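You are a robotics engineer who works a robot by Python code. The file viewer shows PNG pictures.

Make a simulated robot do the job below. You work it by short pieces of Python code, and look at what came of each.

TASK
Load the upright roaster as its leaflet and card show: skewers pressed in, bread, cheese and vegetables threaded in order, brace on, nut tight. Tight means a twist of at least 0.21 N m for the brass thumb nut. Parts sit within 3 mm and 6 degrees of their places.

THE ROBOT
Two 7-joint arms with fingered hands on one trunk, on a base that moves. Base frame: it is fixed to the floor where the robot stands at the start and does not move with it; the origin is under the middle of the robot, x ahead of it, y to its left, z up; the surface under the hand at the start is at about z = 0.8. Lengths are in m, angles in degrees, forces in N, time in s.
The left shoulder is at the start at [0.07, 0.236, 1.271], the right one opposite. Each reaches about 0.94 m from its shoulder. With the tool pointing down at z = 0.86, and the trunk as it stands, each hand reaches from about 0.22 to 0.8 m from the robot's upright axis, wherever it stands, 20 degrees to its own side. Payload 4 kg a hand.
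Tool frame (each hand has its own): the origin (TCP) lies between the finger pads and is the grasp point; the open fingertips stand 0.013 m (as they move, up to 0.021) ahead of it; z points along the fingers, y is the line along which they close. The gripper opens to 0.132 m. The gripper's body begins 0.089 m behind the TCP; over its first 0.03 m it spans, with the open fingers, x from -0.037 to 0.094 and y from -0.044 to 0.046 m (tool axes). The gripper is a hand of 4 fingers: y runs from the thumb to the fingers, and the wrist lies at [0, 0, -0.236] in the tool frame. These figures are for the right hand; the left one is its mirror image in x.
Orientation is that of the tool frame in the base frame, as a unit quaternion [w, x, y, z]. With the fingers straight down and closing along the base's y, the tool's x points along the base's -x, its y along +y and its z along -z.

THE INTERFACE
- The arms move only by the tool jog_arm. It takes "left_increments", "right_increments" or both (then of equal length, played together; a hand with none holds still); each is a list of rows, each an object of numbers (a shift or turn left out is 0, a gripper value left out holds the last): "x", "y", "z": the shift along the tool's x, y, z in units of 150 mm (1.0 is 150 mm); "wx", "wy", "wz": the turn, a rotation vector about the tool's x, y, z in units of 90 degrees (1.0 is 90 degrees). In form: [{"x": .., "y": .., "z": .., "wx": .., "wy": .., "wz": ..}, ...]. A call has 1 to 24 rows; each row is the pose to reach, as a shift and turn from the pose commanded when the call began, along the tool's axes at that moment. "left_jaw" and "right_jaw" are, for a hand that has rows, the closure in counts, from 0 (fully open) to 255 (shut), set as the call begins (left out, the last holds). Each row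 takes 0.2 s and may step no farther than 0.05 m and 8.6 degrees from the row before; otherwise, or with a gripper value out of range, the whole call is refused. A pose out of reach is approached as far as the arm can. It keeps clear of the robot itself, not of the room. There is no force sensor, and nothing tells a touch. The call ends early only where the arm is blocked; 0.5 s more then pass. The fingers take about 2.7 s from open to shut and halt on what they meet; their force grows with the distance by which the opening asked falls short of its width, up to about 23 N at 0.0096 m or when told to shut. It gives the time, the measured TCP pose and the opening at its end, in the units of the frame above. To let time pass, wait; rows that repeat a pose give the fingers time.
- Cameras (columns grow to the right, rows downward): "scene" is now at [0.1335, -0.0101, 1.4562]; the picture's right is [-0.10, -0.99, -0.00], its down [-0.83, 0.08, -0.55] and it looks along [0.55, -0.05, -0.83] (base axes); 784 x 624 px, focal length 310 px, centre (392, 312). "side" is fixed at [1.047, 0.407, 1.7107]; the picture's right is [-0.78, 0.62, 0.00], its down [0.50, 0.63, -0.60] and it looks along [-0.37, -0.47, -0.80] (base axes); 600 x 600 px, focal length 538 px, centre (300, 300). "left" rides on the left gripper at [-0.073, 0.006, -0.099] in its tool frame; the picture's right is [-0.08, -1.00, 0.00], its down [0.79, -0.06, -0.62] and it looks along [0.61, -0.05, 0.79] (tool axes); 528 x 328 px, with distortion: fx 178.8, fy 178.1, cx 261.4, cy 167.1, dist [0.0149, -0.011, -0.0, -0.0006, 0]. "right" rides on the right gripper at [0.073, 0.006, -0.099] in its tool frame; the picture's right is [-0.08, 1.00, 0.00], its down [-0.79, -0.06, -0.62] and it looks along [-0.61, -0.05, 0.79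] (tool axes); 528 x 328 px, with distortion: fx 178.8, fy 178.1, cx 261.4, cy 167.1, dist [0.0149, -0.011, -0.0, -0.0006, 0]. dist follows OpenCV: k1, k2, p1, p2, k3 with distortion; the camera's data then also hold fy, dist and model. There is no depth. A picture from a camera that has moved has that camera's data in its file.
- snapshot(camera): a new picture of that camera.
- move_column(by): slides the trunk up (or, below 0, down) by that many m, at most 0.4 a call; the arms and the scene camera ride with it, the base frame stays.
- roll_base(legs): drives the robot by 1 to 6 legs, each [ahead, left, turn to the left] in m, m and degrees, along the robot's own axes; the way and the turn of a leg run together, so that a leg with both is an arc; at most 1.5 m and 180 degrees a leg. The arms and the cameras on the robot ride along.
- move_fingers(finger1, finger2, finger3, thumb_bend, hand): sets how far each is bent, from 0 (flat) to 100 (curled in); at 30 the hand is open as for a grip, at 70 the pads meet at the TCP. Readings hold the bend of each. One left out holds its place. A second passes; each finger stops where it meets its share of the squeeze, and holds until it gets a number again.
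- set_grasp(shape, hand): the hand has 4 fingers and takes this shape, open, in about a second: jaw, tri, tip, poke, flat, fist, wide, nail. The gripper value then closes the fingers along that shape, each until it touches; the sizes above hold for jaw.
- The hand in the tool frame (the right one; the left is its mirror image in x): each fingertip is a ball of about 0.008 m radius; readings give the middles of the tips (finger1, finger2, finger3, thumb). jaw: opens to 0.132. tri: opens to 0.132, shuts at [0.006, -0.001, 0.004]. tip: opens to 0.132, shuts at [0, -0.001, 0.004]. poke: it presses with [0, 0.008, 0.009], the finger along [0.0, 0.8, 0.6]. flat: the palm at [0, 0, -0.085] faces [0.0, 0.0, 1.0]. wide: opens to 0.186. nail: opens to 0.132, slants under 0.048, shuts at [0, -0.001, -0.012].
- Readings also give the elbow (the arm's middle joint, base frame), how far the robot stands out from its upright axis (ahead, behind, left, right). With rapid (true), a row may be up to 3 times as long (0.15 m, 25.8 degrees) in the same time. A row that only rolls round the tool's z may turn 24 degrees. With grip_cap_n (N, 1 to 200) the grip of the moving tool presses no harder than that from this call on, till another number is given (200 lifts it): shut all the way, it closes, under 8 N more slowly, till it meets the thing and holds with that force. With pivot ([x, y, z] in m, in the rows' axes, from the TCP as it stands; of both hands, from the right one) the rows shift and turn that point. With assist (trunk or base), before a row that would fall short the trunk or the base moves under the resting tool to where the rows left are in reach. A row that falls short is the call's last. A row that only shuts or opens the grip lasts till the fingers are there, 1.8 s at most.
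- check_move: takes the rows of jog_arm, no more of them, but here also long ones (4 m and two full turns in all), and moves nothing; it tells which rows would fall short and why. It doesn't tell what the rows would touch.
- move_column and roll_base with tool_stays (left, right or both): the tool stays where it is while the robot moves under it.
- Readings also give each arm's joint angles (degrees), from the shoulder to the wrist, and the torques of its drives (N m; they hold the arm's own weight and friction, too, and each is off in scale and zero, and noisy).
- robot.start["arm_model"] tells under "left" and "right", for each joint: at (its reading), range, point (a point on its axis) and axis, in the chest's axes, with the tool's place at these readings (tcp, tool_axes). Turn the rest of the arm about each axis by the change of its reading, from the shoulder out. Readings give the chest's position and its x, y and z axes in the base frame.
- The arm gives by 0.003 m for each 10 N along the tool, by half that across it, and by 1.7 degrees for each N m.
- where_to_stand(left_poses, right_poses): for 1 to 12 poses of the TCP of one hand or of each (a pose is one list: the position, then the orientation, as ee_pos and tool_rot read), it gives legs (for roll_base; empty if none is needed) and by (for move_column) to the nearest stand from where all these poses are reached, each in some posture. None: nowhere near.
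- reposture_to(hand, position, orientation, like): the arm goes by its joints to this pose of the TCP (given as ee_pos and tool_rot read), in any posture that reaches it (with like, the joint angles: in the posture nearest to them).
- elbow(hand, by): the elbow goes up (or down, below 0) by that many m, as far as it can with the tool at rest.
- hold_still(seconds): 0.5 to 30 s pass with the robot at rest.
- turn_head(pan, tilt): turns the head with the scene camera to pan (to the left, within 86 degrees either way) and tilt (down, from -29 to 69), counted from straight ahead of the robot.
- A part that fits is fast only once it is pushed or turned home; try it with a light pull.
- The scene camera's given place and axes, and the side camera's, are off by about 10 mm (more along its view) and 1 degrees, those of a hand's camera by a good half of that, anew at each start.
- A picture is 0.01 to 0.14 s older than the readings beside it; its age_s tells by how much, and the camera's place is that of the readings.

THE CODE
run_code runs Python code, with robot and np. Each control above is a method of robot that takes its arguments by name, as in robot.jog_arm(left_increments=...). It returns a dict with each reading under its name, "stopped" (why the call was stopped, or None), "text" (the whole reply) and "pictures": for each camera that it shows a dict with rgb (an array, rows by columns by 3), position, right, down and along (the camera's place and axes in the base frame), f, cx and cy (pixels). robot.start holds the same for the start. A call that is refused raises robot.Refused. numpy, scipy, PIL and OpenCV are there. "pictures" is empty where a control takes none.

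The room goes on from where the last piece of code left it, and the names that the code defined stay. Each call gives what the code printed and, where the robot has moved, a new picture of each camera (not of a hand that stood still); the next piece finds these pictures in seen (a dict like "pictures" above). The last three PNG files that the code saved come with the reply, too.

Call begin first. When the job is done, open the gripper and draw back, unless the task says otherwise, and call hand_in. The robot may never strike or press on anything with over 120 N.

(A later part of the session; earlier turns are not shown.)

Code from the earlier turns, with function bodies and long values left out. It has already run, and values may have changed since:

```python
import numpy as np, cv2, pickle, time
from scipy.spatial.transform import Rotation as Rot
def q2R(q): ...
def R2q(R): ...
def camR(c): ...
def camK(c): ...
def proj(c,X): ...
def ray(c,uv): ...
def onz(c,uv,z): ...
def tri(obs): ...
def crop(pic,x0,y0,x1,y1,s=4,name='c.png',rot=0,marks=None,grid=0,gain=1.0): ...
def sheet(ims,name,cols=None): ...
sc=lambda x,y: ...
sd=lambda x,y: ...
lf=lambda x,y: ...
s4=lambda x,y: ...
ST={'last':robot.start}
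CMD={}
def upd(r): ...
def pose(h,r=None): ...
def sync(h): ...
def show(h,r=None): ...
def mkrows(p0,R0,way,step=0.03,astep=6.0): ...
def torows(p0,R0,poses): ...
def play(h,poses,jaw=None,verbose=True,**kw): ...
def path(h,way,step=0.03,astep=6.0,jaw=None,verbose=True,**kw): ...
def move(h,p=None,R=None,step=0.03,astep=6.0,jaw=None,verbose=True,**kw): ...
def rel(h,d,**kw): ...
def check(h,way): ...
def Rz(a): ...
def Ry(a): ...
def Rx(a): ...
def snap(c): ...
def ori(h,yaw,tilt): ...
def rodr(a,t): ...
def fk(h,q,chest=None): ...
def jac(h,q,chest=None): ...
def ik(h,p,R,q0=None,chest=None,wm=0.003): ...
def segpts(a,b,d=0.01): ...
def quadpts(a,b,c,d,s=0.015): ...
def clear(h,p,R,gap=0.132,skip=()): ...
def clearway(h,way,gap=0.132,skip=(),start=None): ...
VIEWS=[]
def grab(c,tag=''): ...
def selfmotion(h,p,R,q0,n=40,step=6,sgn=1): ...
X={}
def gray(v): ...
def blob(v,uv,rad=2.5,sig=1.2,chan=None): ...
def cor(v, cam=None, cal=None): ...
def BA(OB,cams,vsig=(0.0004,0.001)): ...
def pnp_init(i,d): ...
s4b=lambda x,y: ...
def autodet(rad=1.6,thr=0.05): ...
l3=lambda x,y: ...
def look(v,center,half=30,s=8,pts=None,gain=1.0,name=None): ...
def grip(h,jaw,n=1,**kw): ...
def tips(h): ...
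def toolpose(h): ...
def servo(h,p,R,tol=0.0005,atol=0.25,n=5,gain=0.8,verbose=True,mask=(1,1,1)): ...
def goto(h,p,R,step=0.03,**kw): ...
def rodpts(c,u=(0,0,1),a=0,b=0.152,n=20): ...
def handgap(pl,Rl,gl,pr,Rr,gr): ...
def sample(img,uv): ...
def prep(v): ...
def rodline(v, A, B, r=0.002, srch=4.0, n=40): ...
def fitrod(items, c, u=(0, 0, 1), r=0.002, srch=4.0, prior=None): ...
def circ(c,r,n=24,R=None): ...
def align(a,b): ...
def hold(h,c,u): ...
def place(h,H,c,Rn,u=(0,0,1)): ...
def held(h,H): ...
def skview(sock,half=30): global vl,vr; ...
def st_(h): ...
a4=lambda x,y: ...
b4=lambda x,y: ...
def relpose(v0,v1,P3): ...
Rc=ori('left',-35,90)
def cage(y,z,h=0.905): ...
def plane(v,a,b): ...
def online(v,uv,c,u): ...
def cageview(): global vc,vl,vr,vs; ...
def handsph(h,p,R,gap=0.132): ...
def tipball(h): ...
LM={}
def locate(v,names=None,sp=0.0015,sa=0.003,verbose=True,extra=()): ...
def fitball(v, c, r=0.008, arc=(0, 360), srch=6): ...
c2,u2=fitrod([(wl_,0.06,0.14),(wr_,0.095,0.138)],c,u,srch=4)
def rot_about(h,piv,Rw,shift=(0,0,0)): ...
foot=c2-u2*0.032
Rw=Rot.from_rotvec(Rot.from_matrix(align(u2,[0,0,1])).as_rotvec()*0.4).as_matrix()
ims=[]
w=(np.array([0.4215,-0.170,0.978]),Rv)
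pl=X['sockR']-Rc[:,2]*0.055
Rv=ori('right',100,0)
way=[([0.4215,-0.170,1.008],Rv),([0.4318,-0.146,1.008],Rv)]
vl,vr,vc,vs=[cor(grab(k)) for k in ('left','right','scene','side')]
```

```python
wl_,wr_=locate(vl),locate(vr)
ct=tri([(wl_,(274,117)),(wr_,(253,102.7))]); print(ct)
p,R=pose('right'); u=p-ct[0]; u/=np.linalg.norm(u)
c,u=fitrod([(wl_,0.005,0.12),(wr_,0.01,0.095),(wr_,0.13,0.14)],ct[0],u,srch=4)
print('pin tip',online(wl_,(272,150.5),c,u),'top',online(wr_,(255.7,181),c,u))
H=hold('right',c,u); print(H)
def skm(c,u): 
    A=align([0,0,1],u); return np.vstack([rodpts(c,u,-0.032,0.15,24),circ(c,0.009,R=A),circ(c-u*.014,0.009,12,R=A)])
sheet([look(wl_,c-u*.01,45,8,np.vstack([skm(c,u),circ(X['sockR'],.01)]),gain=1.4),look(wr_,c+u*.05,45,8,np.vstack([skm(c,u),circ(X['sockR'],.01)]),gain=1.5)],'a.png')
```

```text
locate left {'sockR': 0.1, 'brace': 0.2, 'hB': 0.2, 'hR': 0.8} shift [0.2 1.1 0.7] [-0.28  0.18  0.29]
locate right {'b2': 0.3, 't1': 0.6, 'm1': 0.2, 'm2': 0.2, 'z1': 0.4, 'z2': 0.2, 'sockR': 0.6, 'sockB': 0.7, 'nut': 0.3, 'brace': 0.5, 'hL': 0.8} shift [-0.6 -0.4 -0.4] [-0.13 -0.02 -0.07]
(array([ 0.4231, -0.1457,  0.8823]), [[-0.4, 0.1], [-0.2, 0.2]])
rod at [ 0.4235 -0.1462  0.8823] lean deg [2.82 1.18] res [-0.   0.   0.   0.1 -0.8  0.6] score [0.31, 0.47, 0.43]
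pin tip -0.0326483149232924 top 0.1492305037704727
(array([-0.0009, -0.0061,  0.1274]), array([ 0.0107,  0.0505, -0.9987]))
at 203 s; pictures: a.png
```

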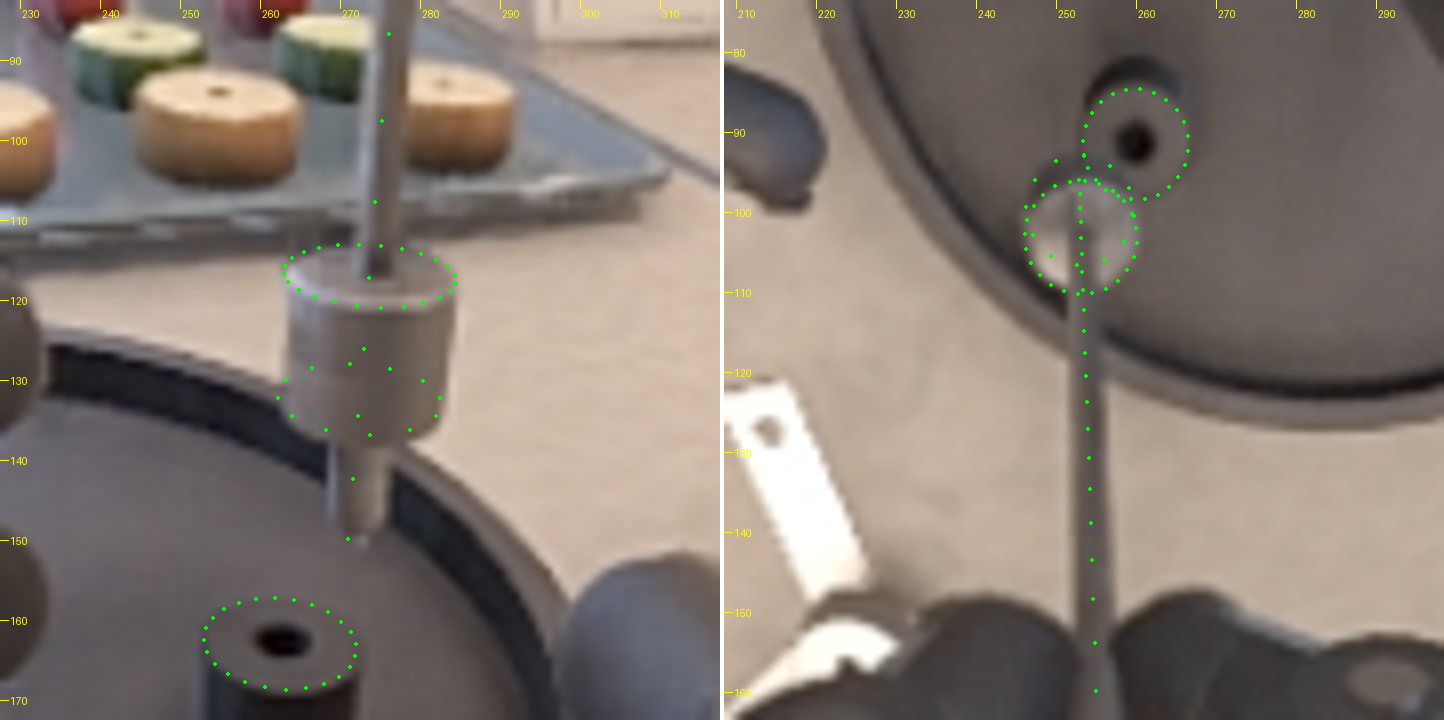

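```python
def shiftheld(h,c,u,ct,ut=(0,0,1),**kw):
    Rw=align(u,ut); w=rot_about(h,c,Rw,np.array(ct)-c); return move(h,*w,**kw)
shiftheld('right',c,u,X['sockR']+[0,0,0.033+0.004],step=0.004,astep=1.5)
upd(robot.hold_still(seconds=0.5))
def sklook(sock,c0,u0=(0,0,1),holder='right',lsp=(0.005,0.12)):
    global wl_,wr_
    wl_,wr_=[locate(cor(grab(k)),verbose=False) for k in ('left','right')]
    o,hv=(wl_,wr_) if holder=='right' else (wr_,wl_)
    c,u=fitrod([(o,*lsp),(hv,0.01,0.095)],c0,u0,srch=4)
    pin=c-u*0.033; print('pin - socket mm',((pin-sock)*1e3).round(1))
    M=np.vstack([skm(c,u),circ(sock,.01)])
    sheet([look(o,sock+[0,0,.015],32,11,M,gain=1.4),look(hv,sock+[0,0,.03],25,14,M,gain=1.5)],'a.png')
    return c,u
c,u=sklook(X['sockR'],X['sockR']+[0,0,0.037])
```

```text
right t 203.9 p [ 0.4315 -0.1463  0.9939] err mm [-2.4  2.1  2.1] deg [ 0.12  0.09 -0.18] gap 0.0 q [117.3, 36.0, -113.8, 126.8, -70.0, 10.4, 168.8] stop None
rod at [ 0.4297 -0.1459  0.8658] lean deg [0.56 0.11] res [ 0.  0. -0.  0.] score [0.34, 0.39]
pin - socket mm [-2.4  0.   4. ]
at 204 s; pictures: scene, right, side, a.png
```

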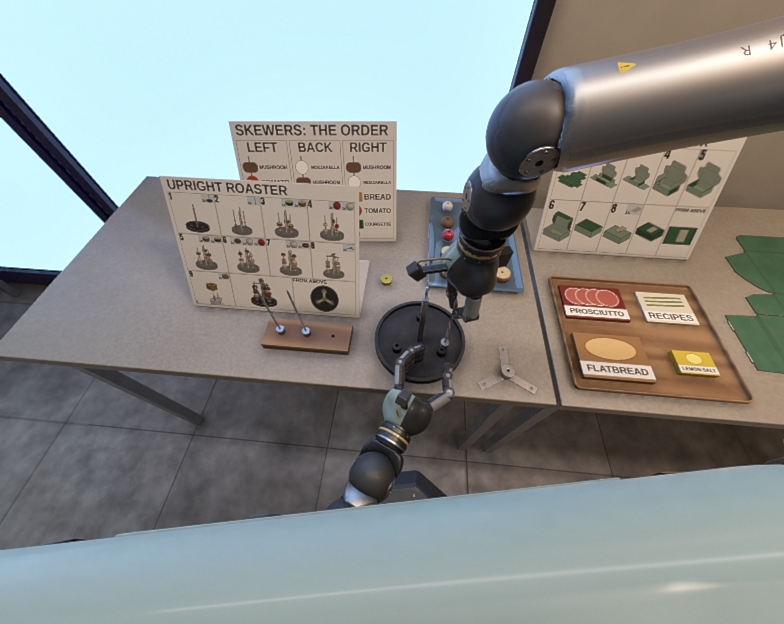

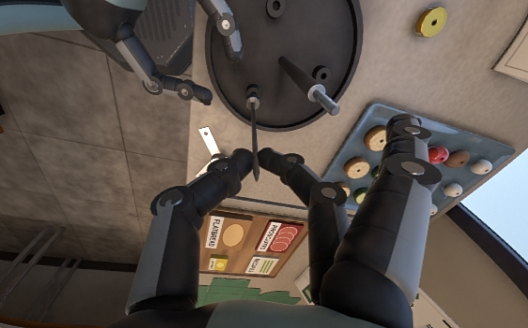

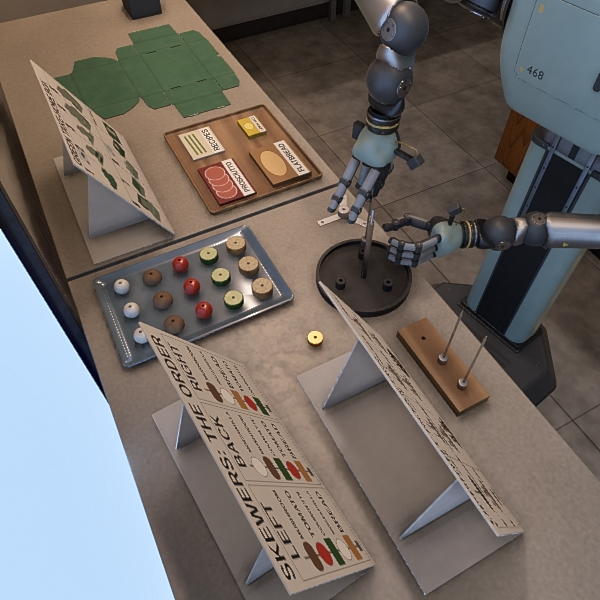

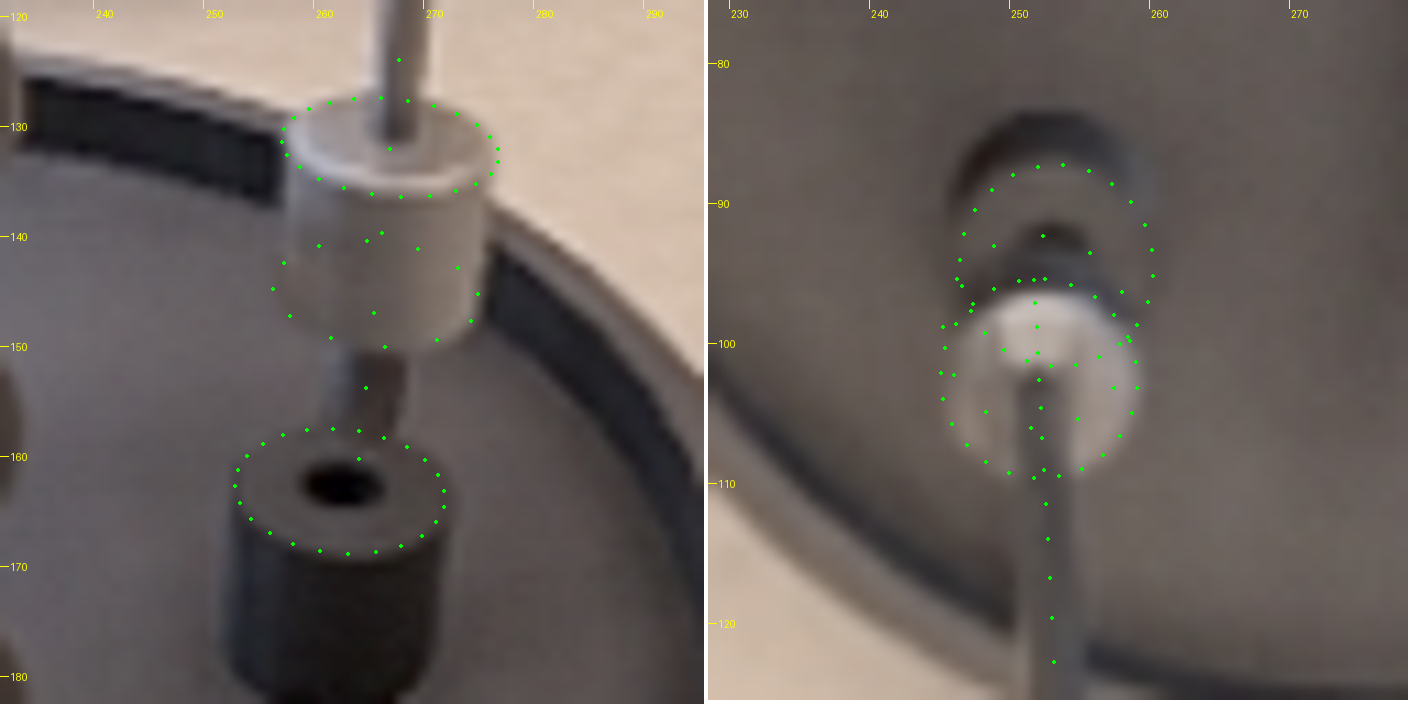

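```python
rel('right',[0.002,0.0007,-0.001]); 
c,u=sklook(X['sockR'],c+[0.002,0.0007,-0.0005],u)
```

```text
right t 204.8 p [ 0.432  -0.1477  0.9906] err mm [-3.9  0.  -0.2] deg [ 0.03  0.16 -0.09] gap 0.0 q [117.0, 35.8, -113.9, 126.4, -69.9, 10.2, 168.6] stop None
rod at [ 0.4322 -0.1469  0.8653] lean deg [0.35 0.56] res [-0.  0.  0. -0.] score [0.35, 0.37]
pin - socket mm [ 0.2 -1.2  3.5]
at 205 s; pictures: scene, left, side, a.png
```

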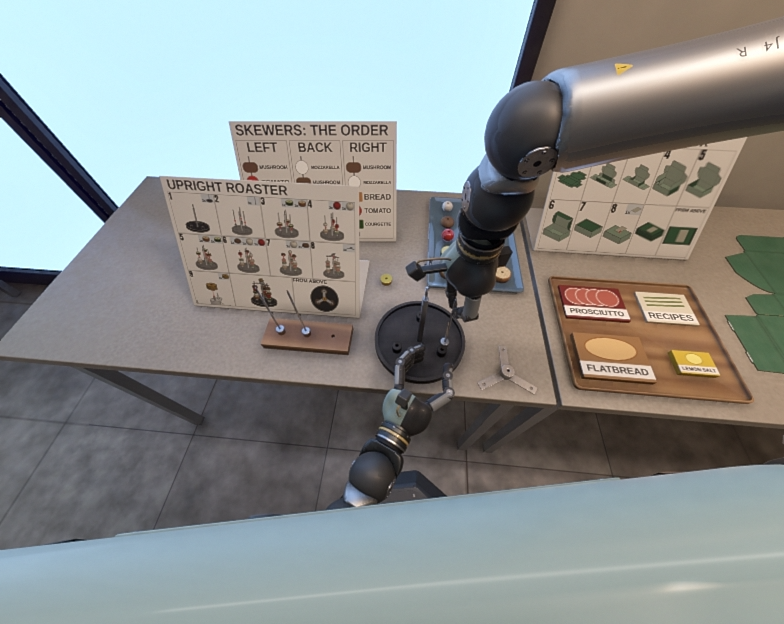

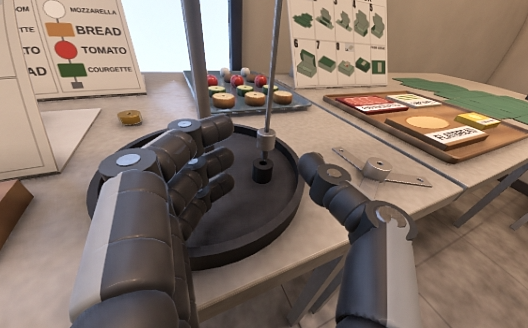

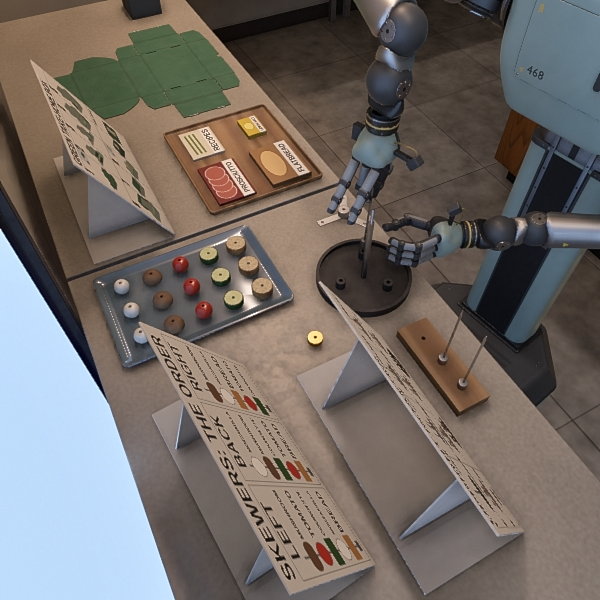

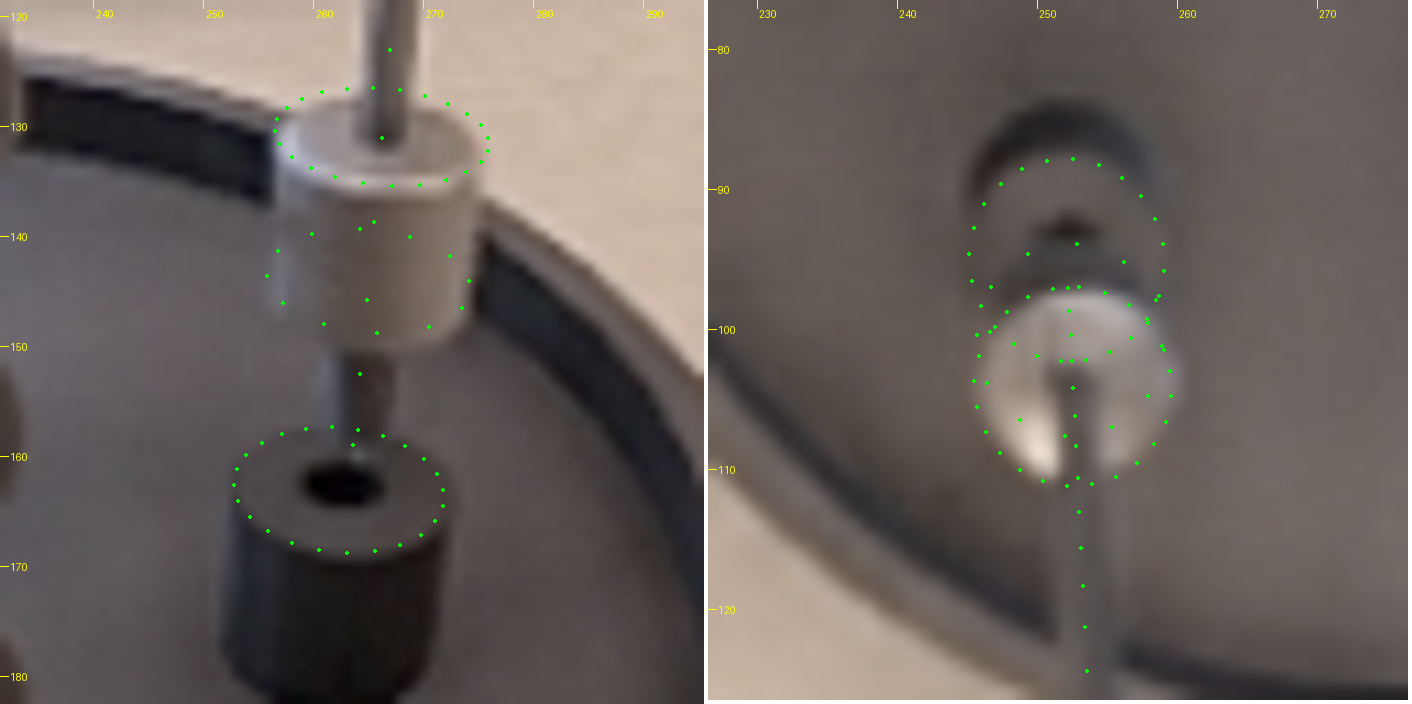

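```python
rel('right',[0,0.0008,-0.001],verbose=False)
rel('right',[0,0,-0.008],step=0.002); tips('right')
c,u=sklook(X['sockR'],c+[0,0.0008,-0.0095],u)
print(ST['last']['right_joint torques'])
```

```text
right t 206.5 p [ 0.4338 -0.1471  0.9842] err mm [-2.1 -0.2  2.4] deg [ 0.03  0.16 -0.09] gap 0.0 q [115.9, 35.5, -114.3, 126.0, -69.5, 9.0, 168.5] stop None
right gap 0.0 bend [14.0, 70.0, 9.0, 70.0] tips [[22.3, 89.5, -2.6], [0.1, 7.9, 5.0], [-23.2, 94.6, -4.8], [-0.4, -10.8, 3.9]]
rod at [ 0.4314 -0.1451  0.8558] lean deg [1.06 0.37] res [ 0. -0. -0.  0.] score [0.38, 0.4]
pin - socket mm [-1.   0.7 -6. ]
[16.71, -1.91, 7.7, -1.97, 0.14, -0.2, -0.08]
at 207 s; pictures: scene, right, left, side, a.png
```

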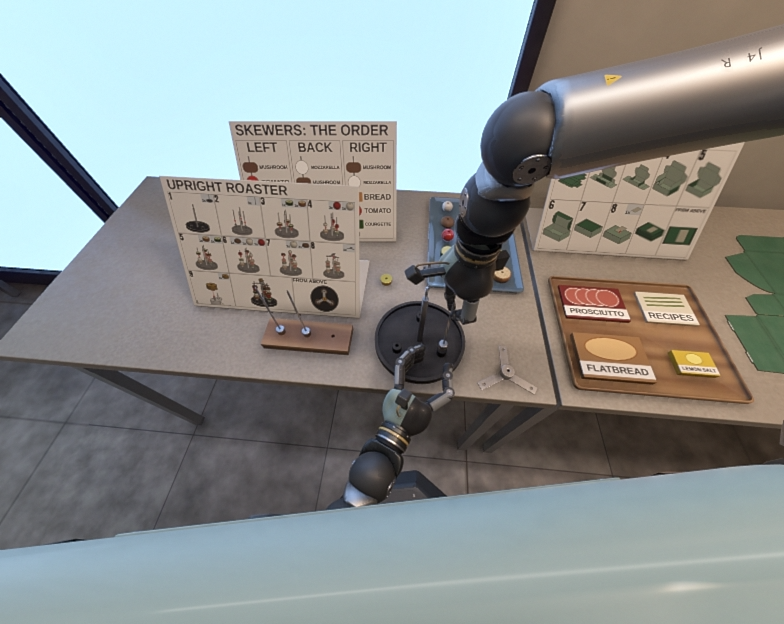

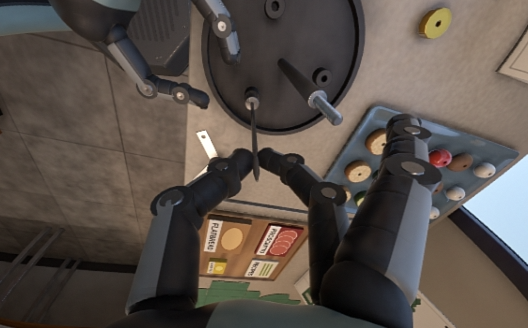

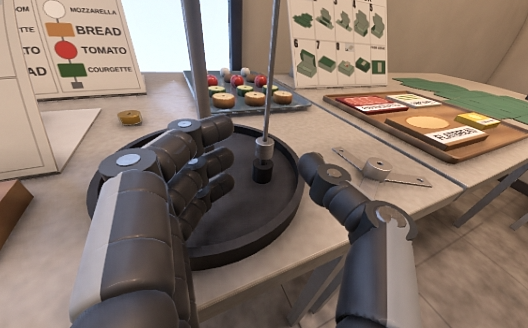

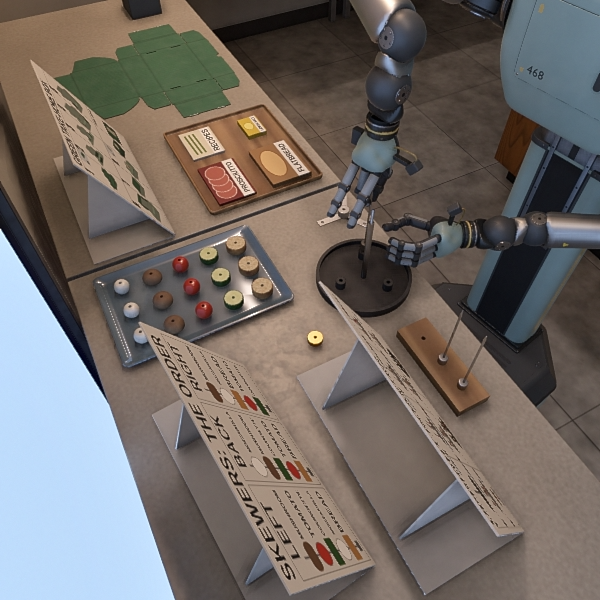

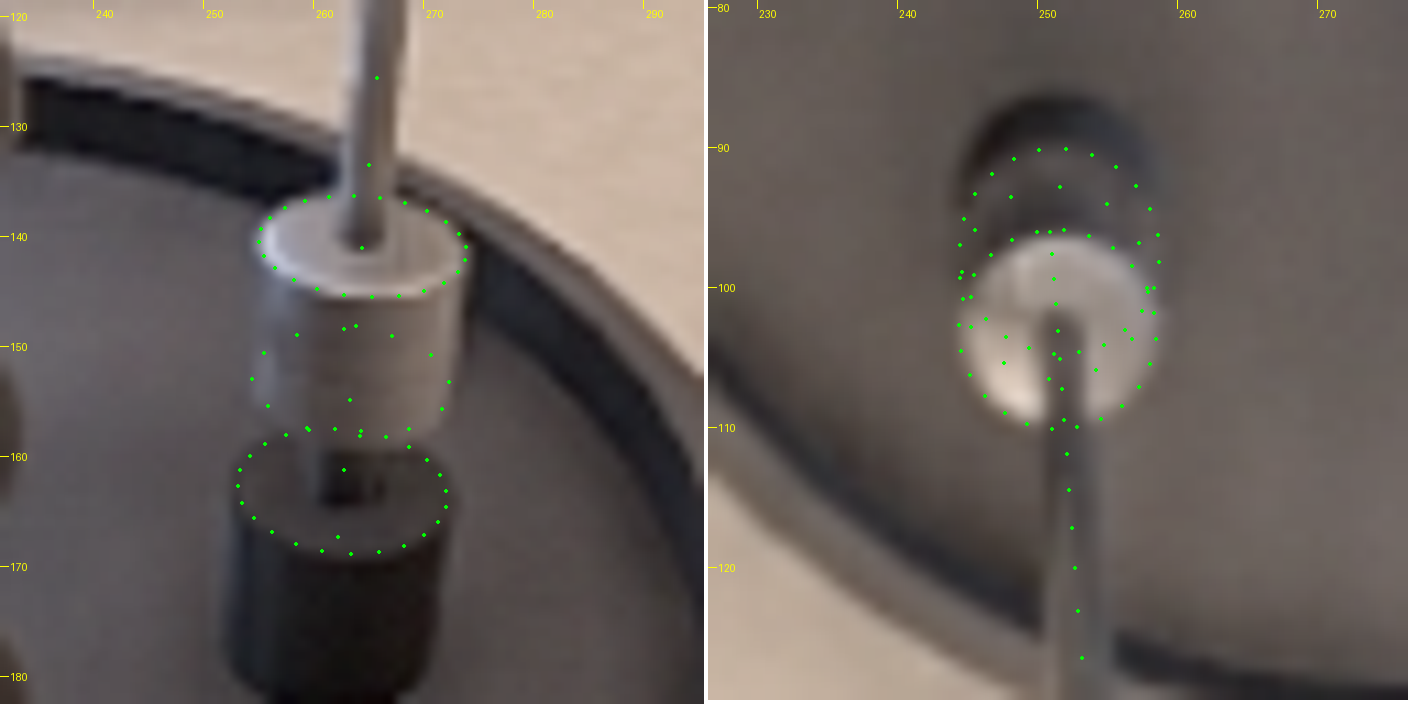

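```python
ims=[]
for d in [(-0.0015,-0.0005,-0.005),(0,0,-0.004),(0,0,-0.004),(0,0,-0.003)]:
    rel('right',d,step=0.002); print(ST['last']['right_joint torques'])
    ims+=[crop(grab('left'),240,125,290,190,6,None,gain=1.4,grid=10),crop(grab('right'),230,135,280,200,6,None,gain=1.6,grid=10)]
sheet(ims,'a.png',4)
```

```text
right t 207.7 p [ 0.4316 -0.1454  0.9779] err mm [-2.8  2.   1.1] deg [ 0.03  0.16 -0.09] gap 0.0 q [115.2, 35.5, -114.5, 126.1, -69.3, 8.2, 168.5] stop None
[17.27, -0.95, 7.85, -1.63, 0.04, -0.31, -0.13]
right t 208.4 p [ 0.4333 -0.1448  0.9752] err mm [-1.1  2.6  2.4] deg [-0.05  0.07 -0.1 ] gap 0.0 q [114.8, 35.4, -114.7, 126.0, -69.1, 7.8, 168.4] stop None
[16.86, -2.1, 7.1, -1.73, 0.14, -0.23, 0.01]
right t 209.0 p [ 0.4318 -0.1467  0.9716] err mm [-2.6  0.7  2.8] deg [-0.04  0.07 -0.18] gap 0.0 q [114.3, 35.6, -115.0, 126.1, -68.9, 7.1, 168.3] stop None
[15.69, -1.1, 6.85, -0.74, 0.07, -0.31, -0.02]
right t 209.9 p [ 0.4325 -0.1471  0.9689] err mm [-1.9  0.3  3.1] deg [-0.04  0.07 -0.18] gap 0.001 q [114.1, 35.5, -115.0, 126.0, -68.9, 6.8, 168.3] stop None
[15.71, -1.47, 7.07, -1.19, 0.75, -0.17, -0.06]
at 210 s; pictures: scene, right, left, side, a.png
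```

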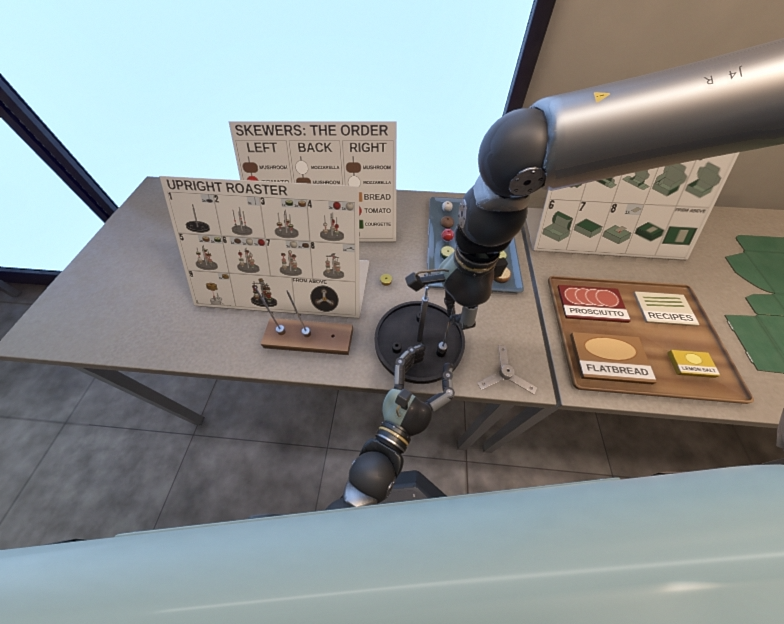

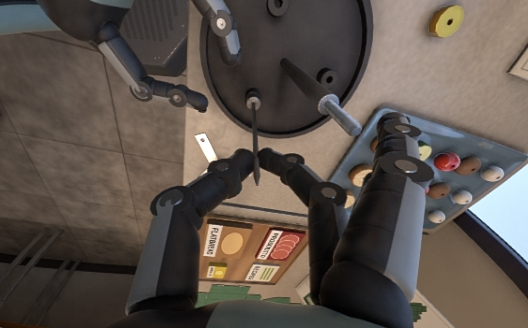

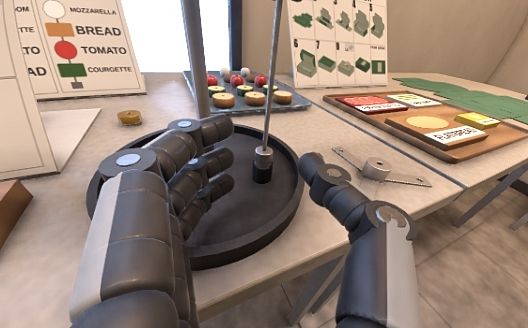

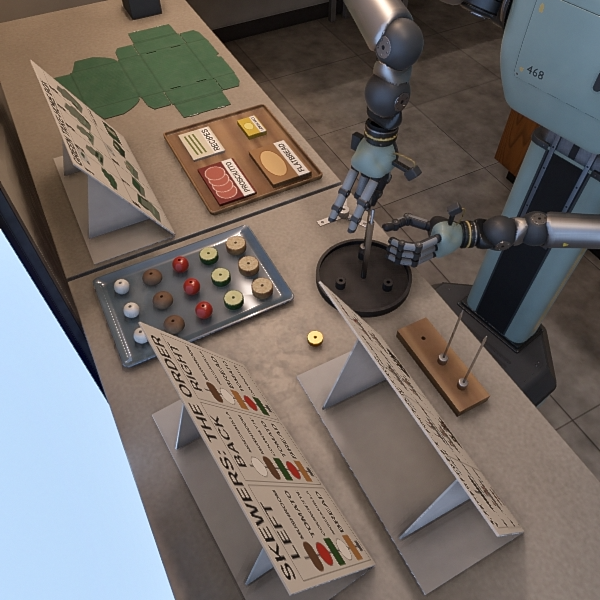

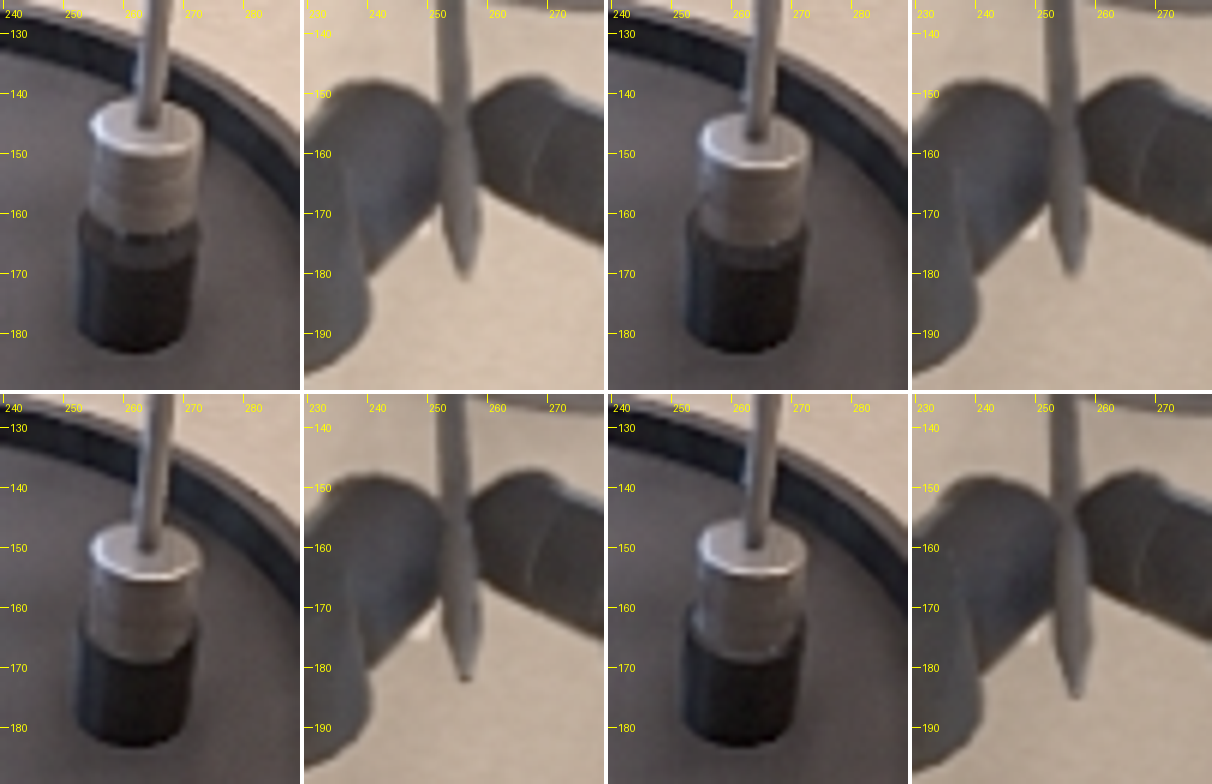

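```python
def fz(h,tau0):
    # force on the tool from the change of the drives' torques
    J=jac(h,ST['last'][h+'_joint angles'])[:3]; d=np.array(ST['last'][h+'_joint torques'])-tau0
    return (-np.linalg.lstsq(J.T,d,rcond=None)[0]).round(1)
tau0=np.array([17.0,-1.6,7.5,-1.8,0.1,-0.25,-0.07])
ims=[]
def pair(): return [crop(grab('left'),240,125,290,190,6,None,gain=1.4,grid=10),crop(grab('right'),230,135,280,200,6,None,gain=1.6,grid=10)]
grip('right',255,grip_cap_n=20); upd(robot.hold_still(seconds=0.8)); tips('right'); print(fz('right',tau0)); ims+=pair()
for d in [0.003,0.003,0.003]:
    rel('right',[0,0,-d],step=0.0015); print(fz('right',tau0)); ims+=pair()
sheet(ims,'a.png',4)
```

```text
right gap 0.0 bend [26.0, 73.0, 27.0, 72.0] tips [[22.9, 77.9, 3.8], [0.1, 3.3, 3.1], [-23.0, 76.4, 3.4], [-0.2, -6.1, 1.5]]
[  0.2 -10.3   1.8]
right t 212.2 p [ 0.4321 -0.1518  0.9656] err mm [-2.3 -4.4  2.8] deg [-0.2   0.06 -0.26] gap 0.0 q [114.3, 35.2, -116.4, 125.7, -68.2, 6.6, 168.0] stop None
[ -1.5 -10.    5.6]
right t 213.1 p [ 0.4325 -0.1514  0.9617] err mm [-1.9 -4.   1.9] deg [-0.29  0.14 -0.35] gap 0.0 q [114.0, 35.1, -116.5, 125.6, -68.1, 6.3, 168.0] stop None
[ -2.6 -11.9   7. ]
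right t 213.7 p [ 0.4311 -0.152   0.9596] err mm [-3.3 -4.6  2.8] deg [-0.31  0.3  -0.19] gap 0.0 q [113.7, 35.1, -116.6, 125.5, -68.0, 6.0, 167.9] stop None
[ -1.4 -11.9   5. ]
at 214 s; pictures: scene, right, left, side, a.png
```

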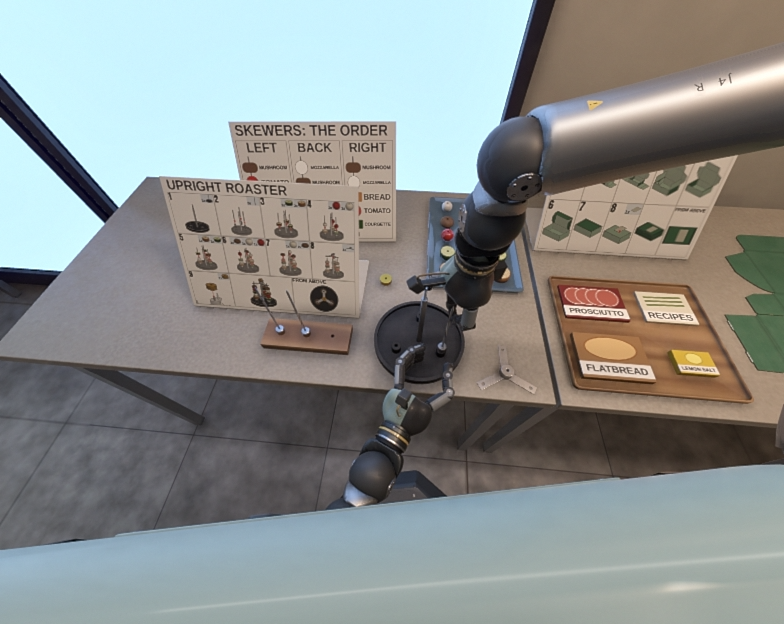

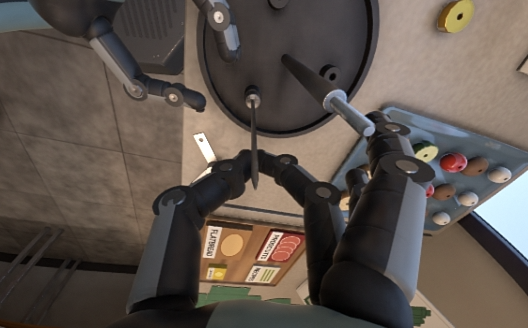

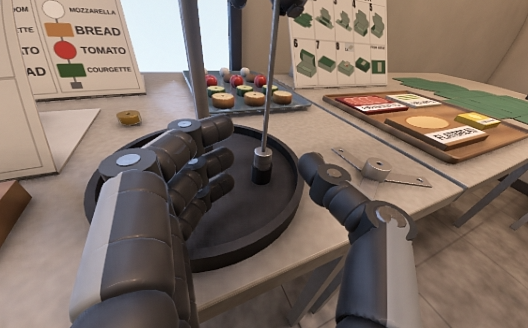

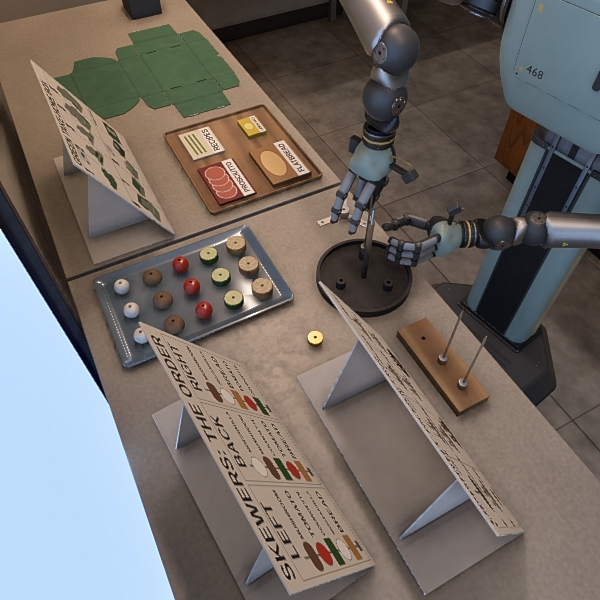

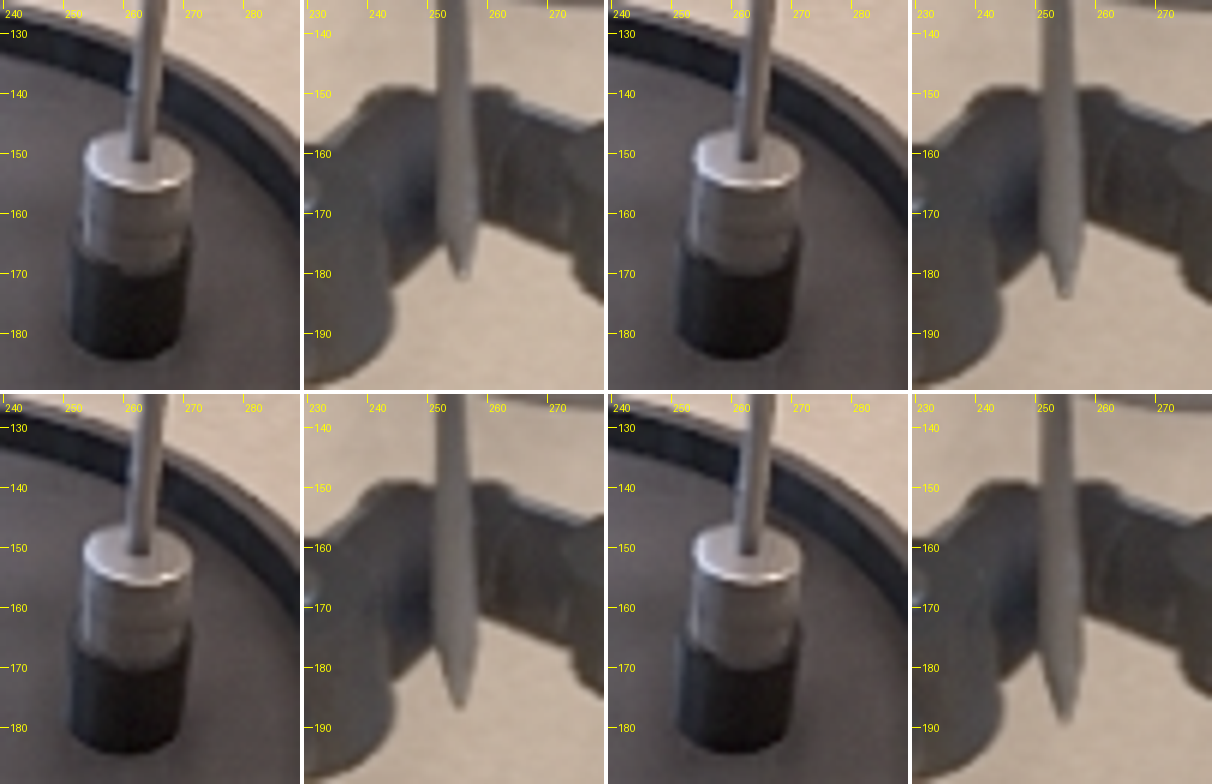

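```python
grip('right',195,grip_cap_n=6); show('right'); print(fz('right',tau0))
rel('right',[-0.004,-0.004,0.012],step=0.004); print(fz('right',tau0))
rel('right',[0,0,0.05],step=0.012)
vl,vr,vc,vs=[cor(grab(k)) for k in ('left','right','scene','side')]
for k in ['sockL','sockR','sockB']: LM.pop(k,None)
wl_,wr_,wc_,ws_=[locate(v) for v in (vl,vr,vc,vs)]
def retri(x,views,rad=3.5):
    o=[]
    for v in views:
        dep=(x-v['position'])@v['along']; b,s=blob(v,proj(v,x),rad,float(np.clip(0.003*v['f']/dep*0.62,0.9,2.6)))
        if b is not None and s>0.07: o.append((v,b))
    return [(v['cam'],((onz(v,b,x[2])-x)*1e3).round(1)[:2].tolist()) for v,b in o]
for k in ['sockL','sockB']: print(k,retri(X[k],[wl_,wr_,wc_,ws_]))
c,u=fitrod([(wl_,0.005,0.12),(wr_,0.01,0.135),(wc_,0.02,0.12)],X['sockR']+[0,0,0.016],srch=4)
M=np.vstack([skm(c,u)])
sheet([look(wl_,c,32,11,M,gain=1.4),look(wr_,c+u*.07,45,8,M,gain=1.5)],'a.png')
```

```text
right t 214.9 p [ 0.4337 -0.1446  0.9583] err mm [-0.7  2.8  1.5] deg [-0.05  0.07 -0.1 ] gap 0.0327 q [113.4, 34.8, -116.5, 125.4, -67.5, 5.6, 168.0] stop None
[ 1.   0.1 -0.7]
right t 216.0 p [ 0.4292 -0.1492  0.969 ] err mm [-1.2  2.2  0.2] deg [ 0.2   0.01 -0.02] gap 0.0327 q [114.7, 35.9, -115.7, 126.8, -68.4, 6.8, 168.5] stop None
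[ 0.4  0.4 -0.9]
right t 217.5 p [ 0.4281 -0.1503  1.0203] err mm [-2.3  1.1  1.5] deg [ 0.14 -0.07 -0.34] gap 0.0327 q [120.8, 36.9, -112.4, 127.8, -71.3, 14.4, 169.2] stop None
locate left {'brace': 0.3, 'hB': 0.6} shift [-0.3  0.8  1. ] [-0.02 -0.05  0.04]
locate right {'b1': 0.1, 'b2': 0.1, 'c1': 0.0, 'c2': 0.2, 'c3': 0.2, 'm1': 0.6, 'z1': 0.3, 'nut': 0.2, 'hL': 0.2, 'hB': 0.4} shift [-0.4 -0.9 -0.1] [-0.14  0.   -0.1 ]
locate scene {'t1': 0.1, 'm1': 0.0, 'nut': 0.1, 'brace': 0.1, 'hR': 0.2} shift [ 0.4  0.  -0.1] [-0.02  0.01  0.05]
locate side {'b1': 0.1, 'b2': 0.2, 'b3': 0.1, 'c1': 0.1, 'c2': 0.0, 'c3': 0.1, 't1': 0.1, 't2': 0.1, 't3': 0.0, 'm1': 0.1, 'm2': 0.1, 'm3': 0.0, 'z1': 0.1, 'z2': 0.0, 'z3': 0.1, 'nut': 0.0, 'brace': 0.1, 'hL': 0.3, 'hB': 0.4, 'hR': 0.2} shift [0.4 0.2 0.2] [0.01 0.04 0.02]
sockL [('scene', [0.2, 0.6]), ('side', [-1.0, 0.4])]
sockB [('right', [-0.4, -1.1]), ('side', [-0.9, -0.1])]
rod at [ 0.4306 -0.1441  0.8448] lean deg [ 0.32 -0.67] res [-0.9  0.3  0.1 -0.   2.2 -0.4] score [0.38, 0.4, 0.16]
at 217 s; pictures: scene, right, left, side, a.png
```

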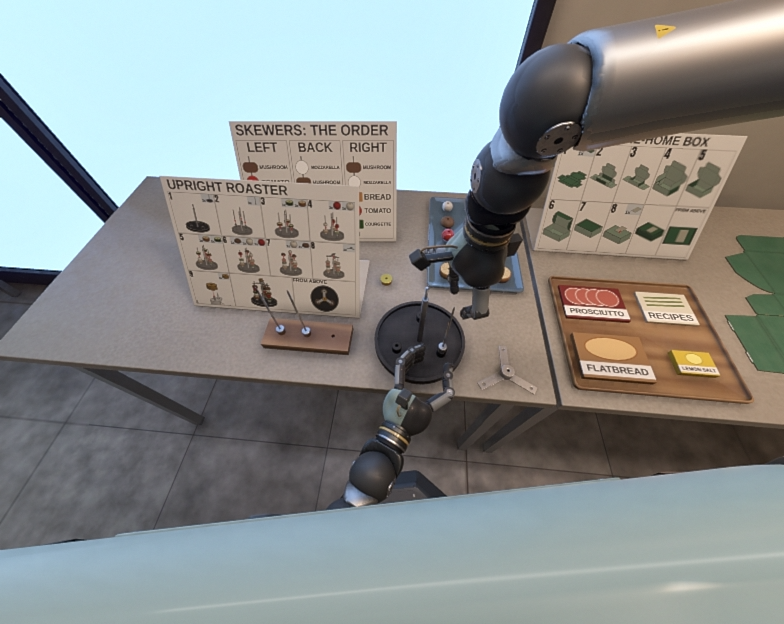

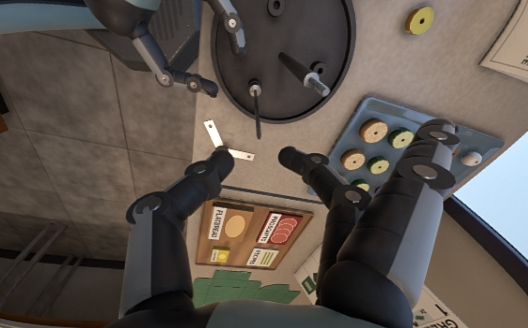

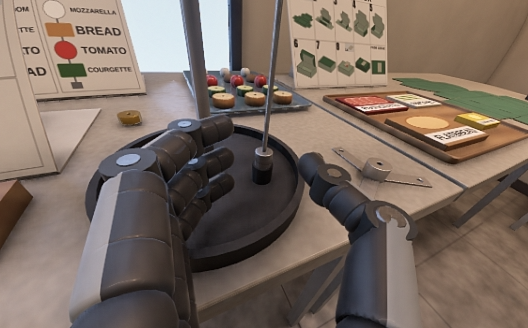

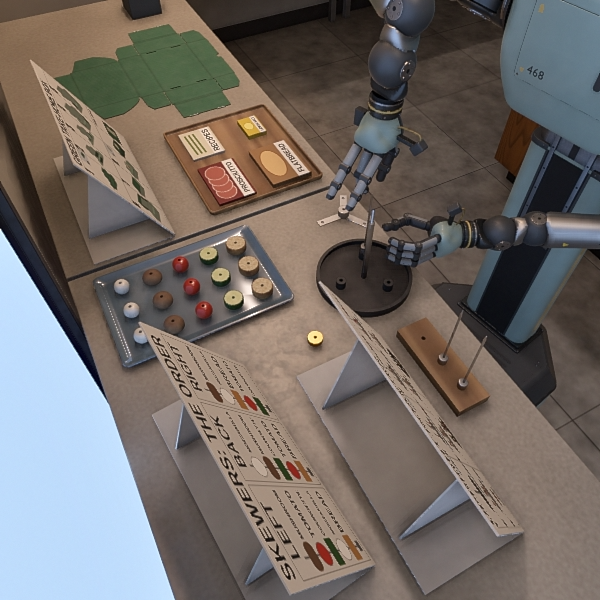

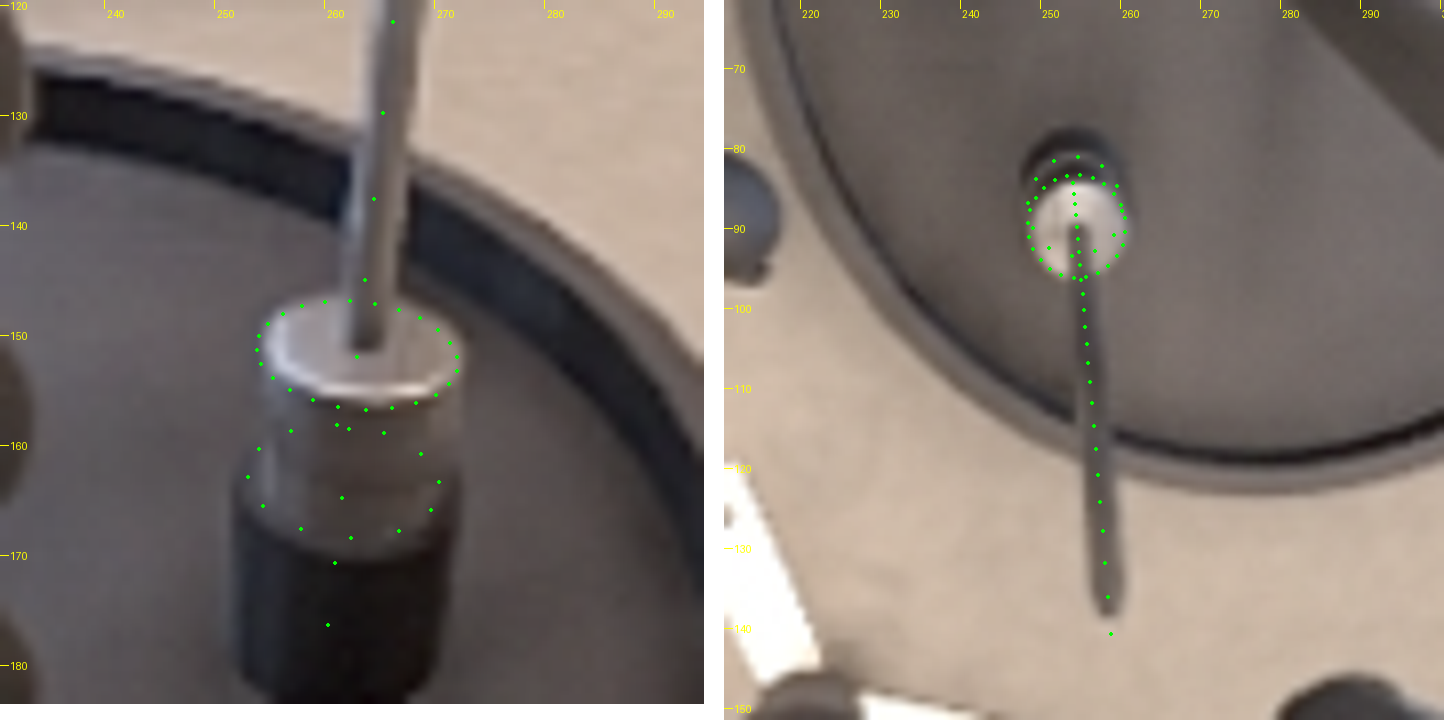

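```python
GPr=np.array([-0.0005,0.0,0.004])   # pad middle in the right tool frame as the calibrated camera sees it
Rv=ori('right',100,0)
pp=np.array([0.4312,-0.1452,0.972])-Rv@GPr
move('right',pp+[0.001,-0.002,0.03],Rv,step=0.01); move('right',pp+[0.001,-0.002,-0.001],Rv,step=0.008); servo('right',pp,Rv,n=2,gain=0.6)
vr=locate(cor(grab('right'))); vl=cor(grab('left'))
c,u=fitrod([(locate(vl),0.005,0.12),(vr,0.01,0.135)],c,u,srch=4)
p,R=pose('right'); pv=p+(vr['position']-cor(VIEWS[-2])['position']); s=(pv-c)@u; print('rod in tool',R.T@(c+u*s-pv)*1e3)
crop(vr,215,80,295,200,7,'a.png',grid=10,gain=1.6,marks=proj(vr,skm(c,u)))
```

```text
right t 218.2 p [ 0.4296 -0.1438  1.0085] err mm [-2.5  2.9  2.5] deg [ 0.16  0.01 -0.18] gap 0.0327 q [118.8, 34.3, -113.1, 124.5, -71.4, 15.7, 168.3] stop None
right t 219.3 p [ 0.4303 -0.1446  0.9767] err mm [-1.8  2.1  1.7] deg [ 0.16  0.01 -0.18] gap 0.0327 q [114.9, 33.8, -114.7, 123.9, -70.0, 11.2, 167.8] stop None
right servo it 1 err mm [-0.6  0.6  0.1] deg [-0.09  0.07 -0.18] cmd off [ 2.2 -1.9 -1.5]
locate right {'b1': 0.3, 'b2': 0.4, 't1': 0.7, 'm1': 0.2, 'm2': 0.1, 'z1': 0.1, 'z2': 0.2, 'nut': 0.4, 'hL': 0.1, 'hB': 0.2} shift [-0.3 -0.5  1.8] [-0.11 -0.01 -0.01]
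locate left {'brace': 0.8, 'hB': 0.3, 'hR': 0.9} shift [ 0.1 -0.2  0.6] [-0.06 -0.01  0.11]
rod at [ 0.4303 -0.1451  0.8448] lean deg [ 0.28 -0.01] res [-0.  0.  0. -0.] score [0.37, 0.49]
rod in tool [-0.5927  0.6509  0.0035]
at 221 s; pictures: scene, right, left, side, a.png
```

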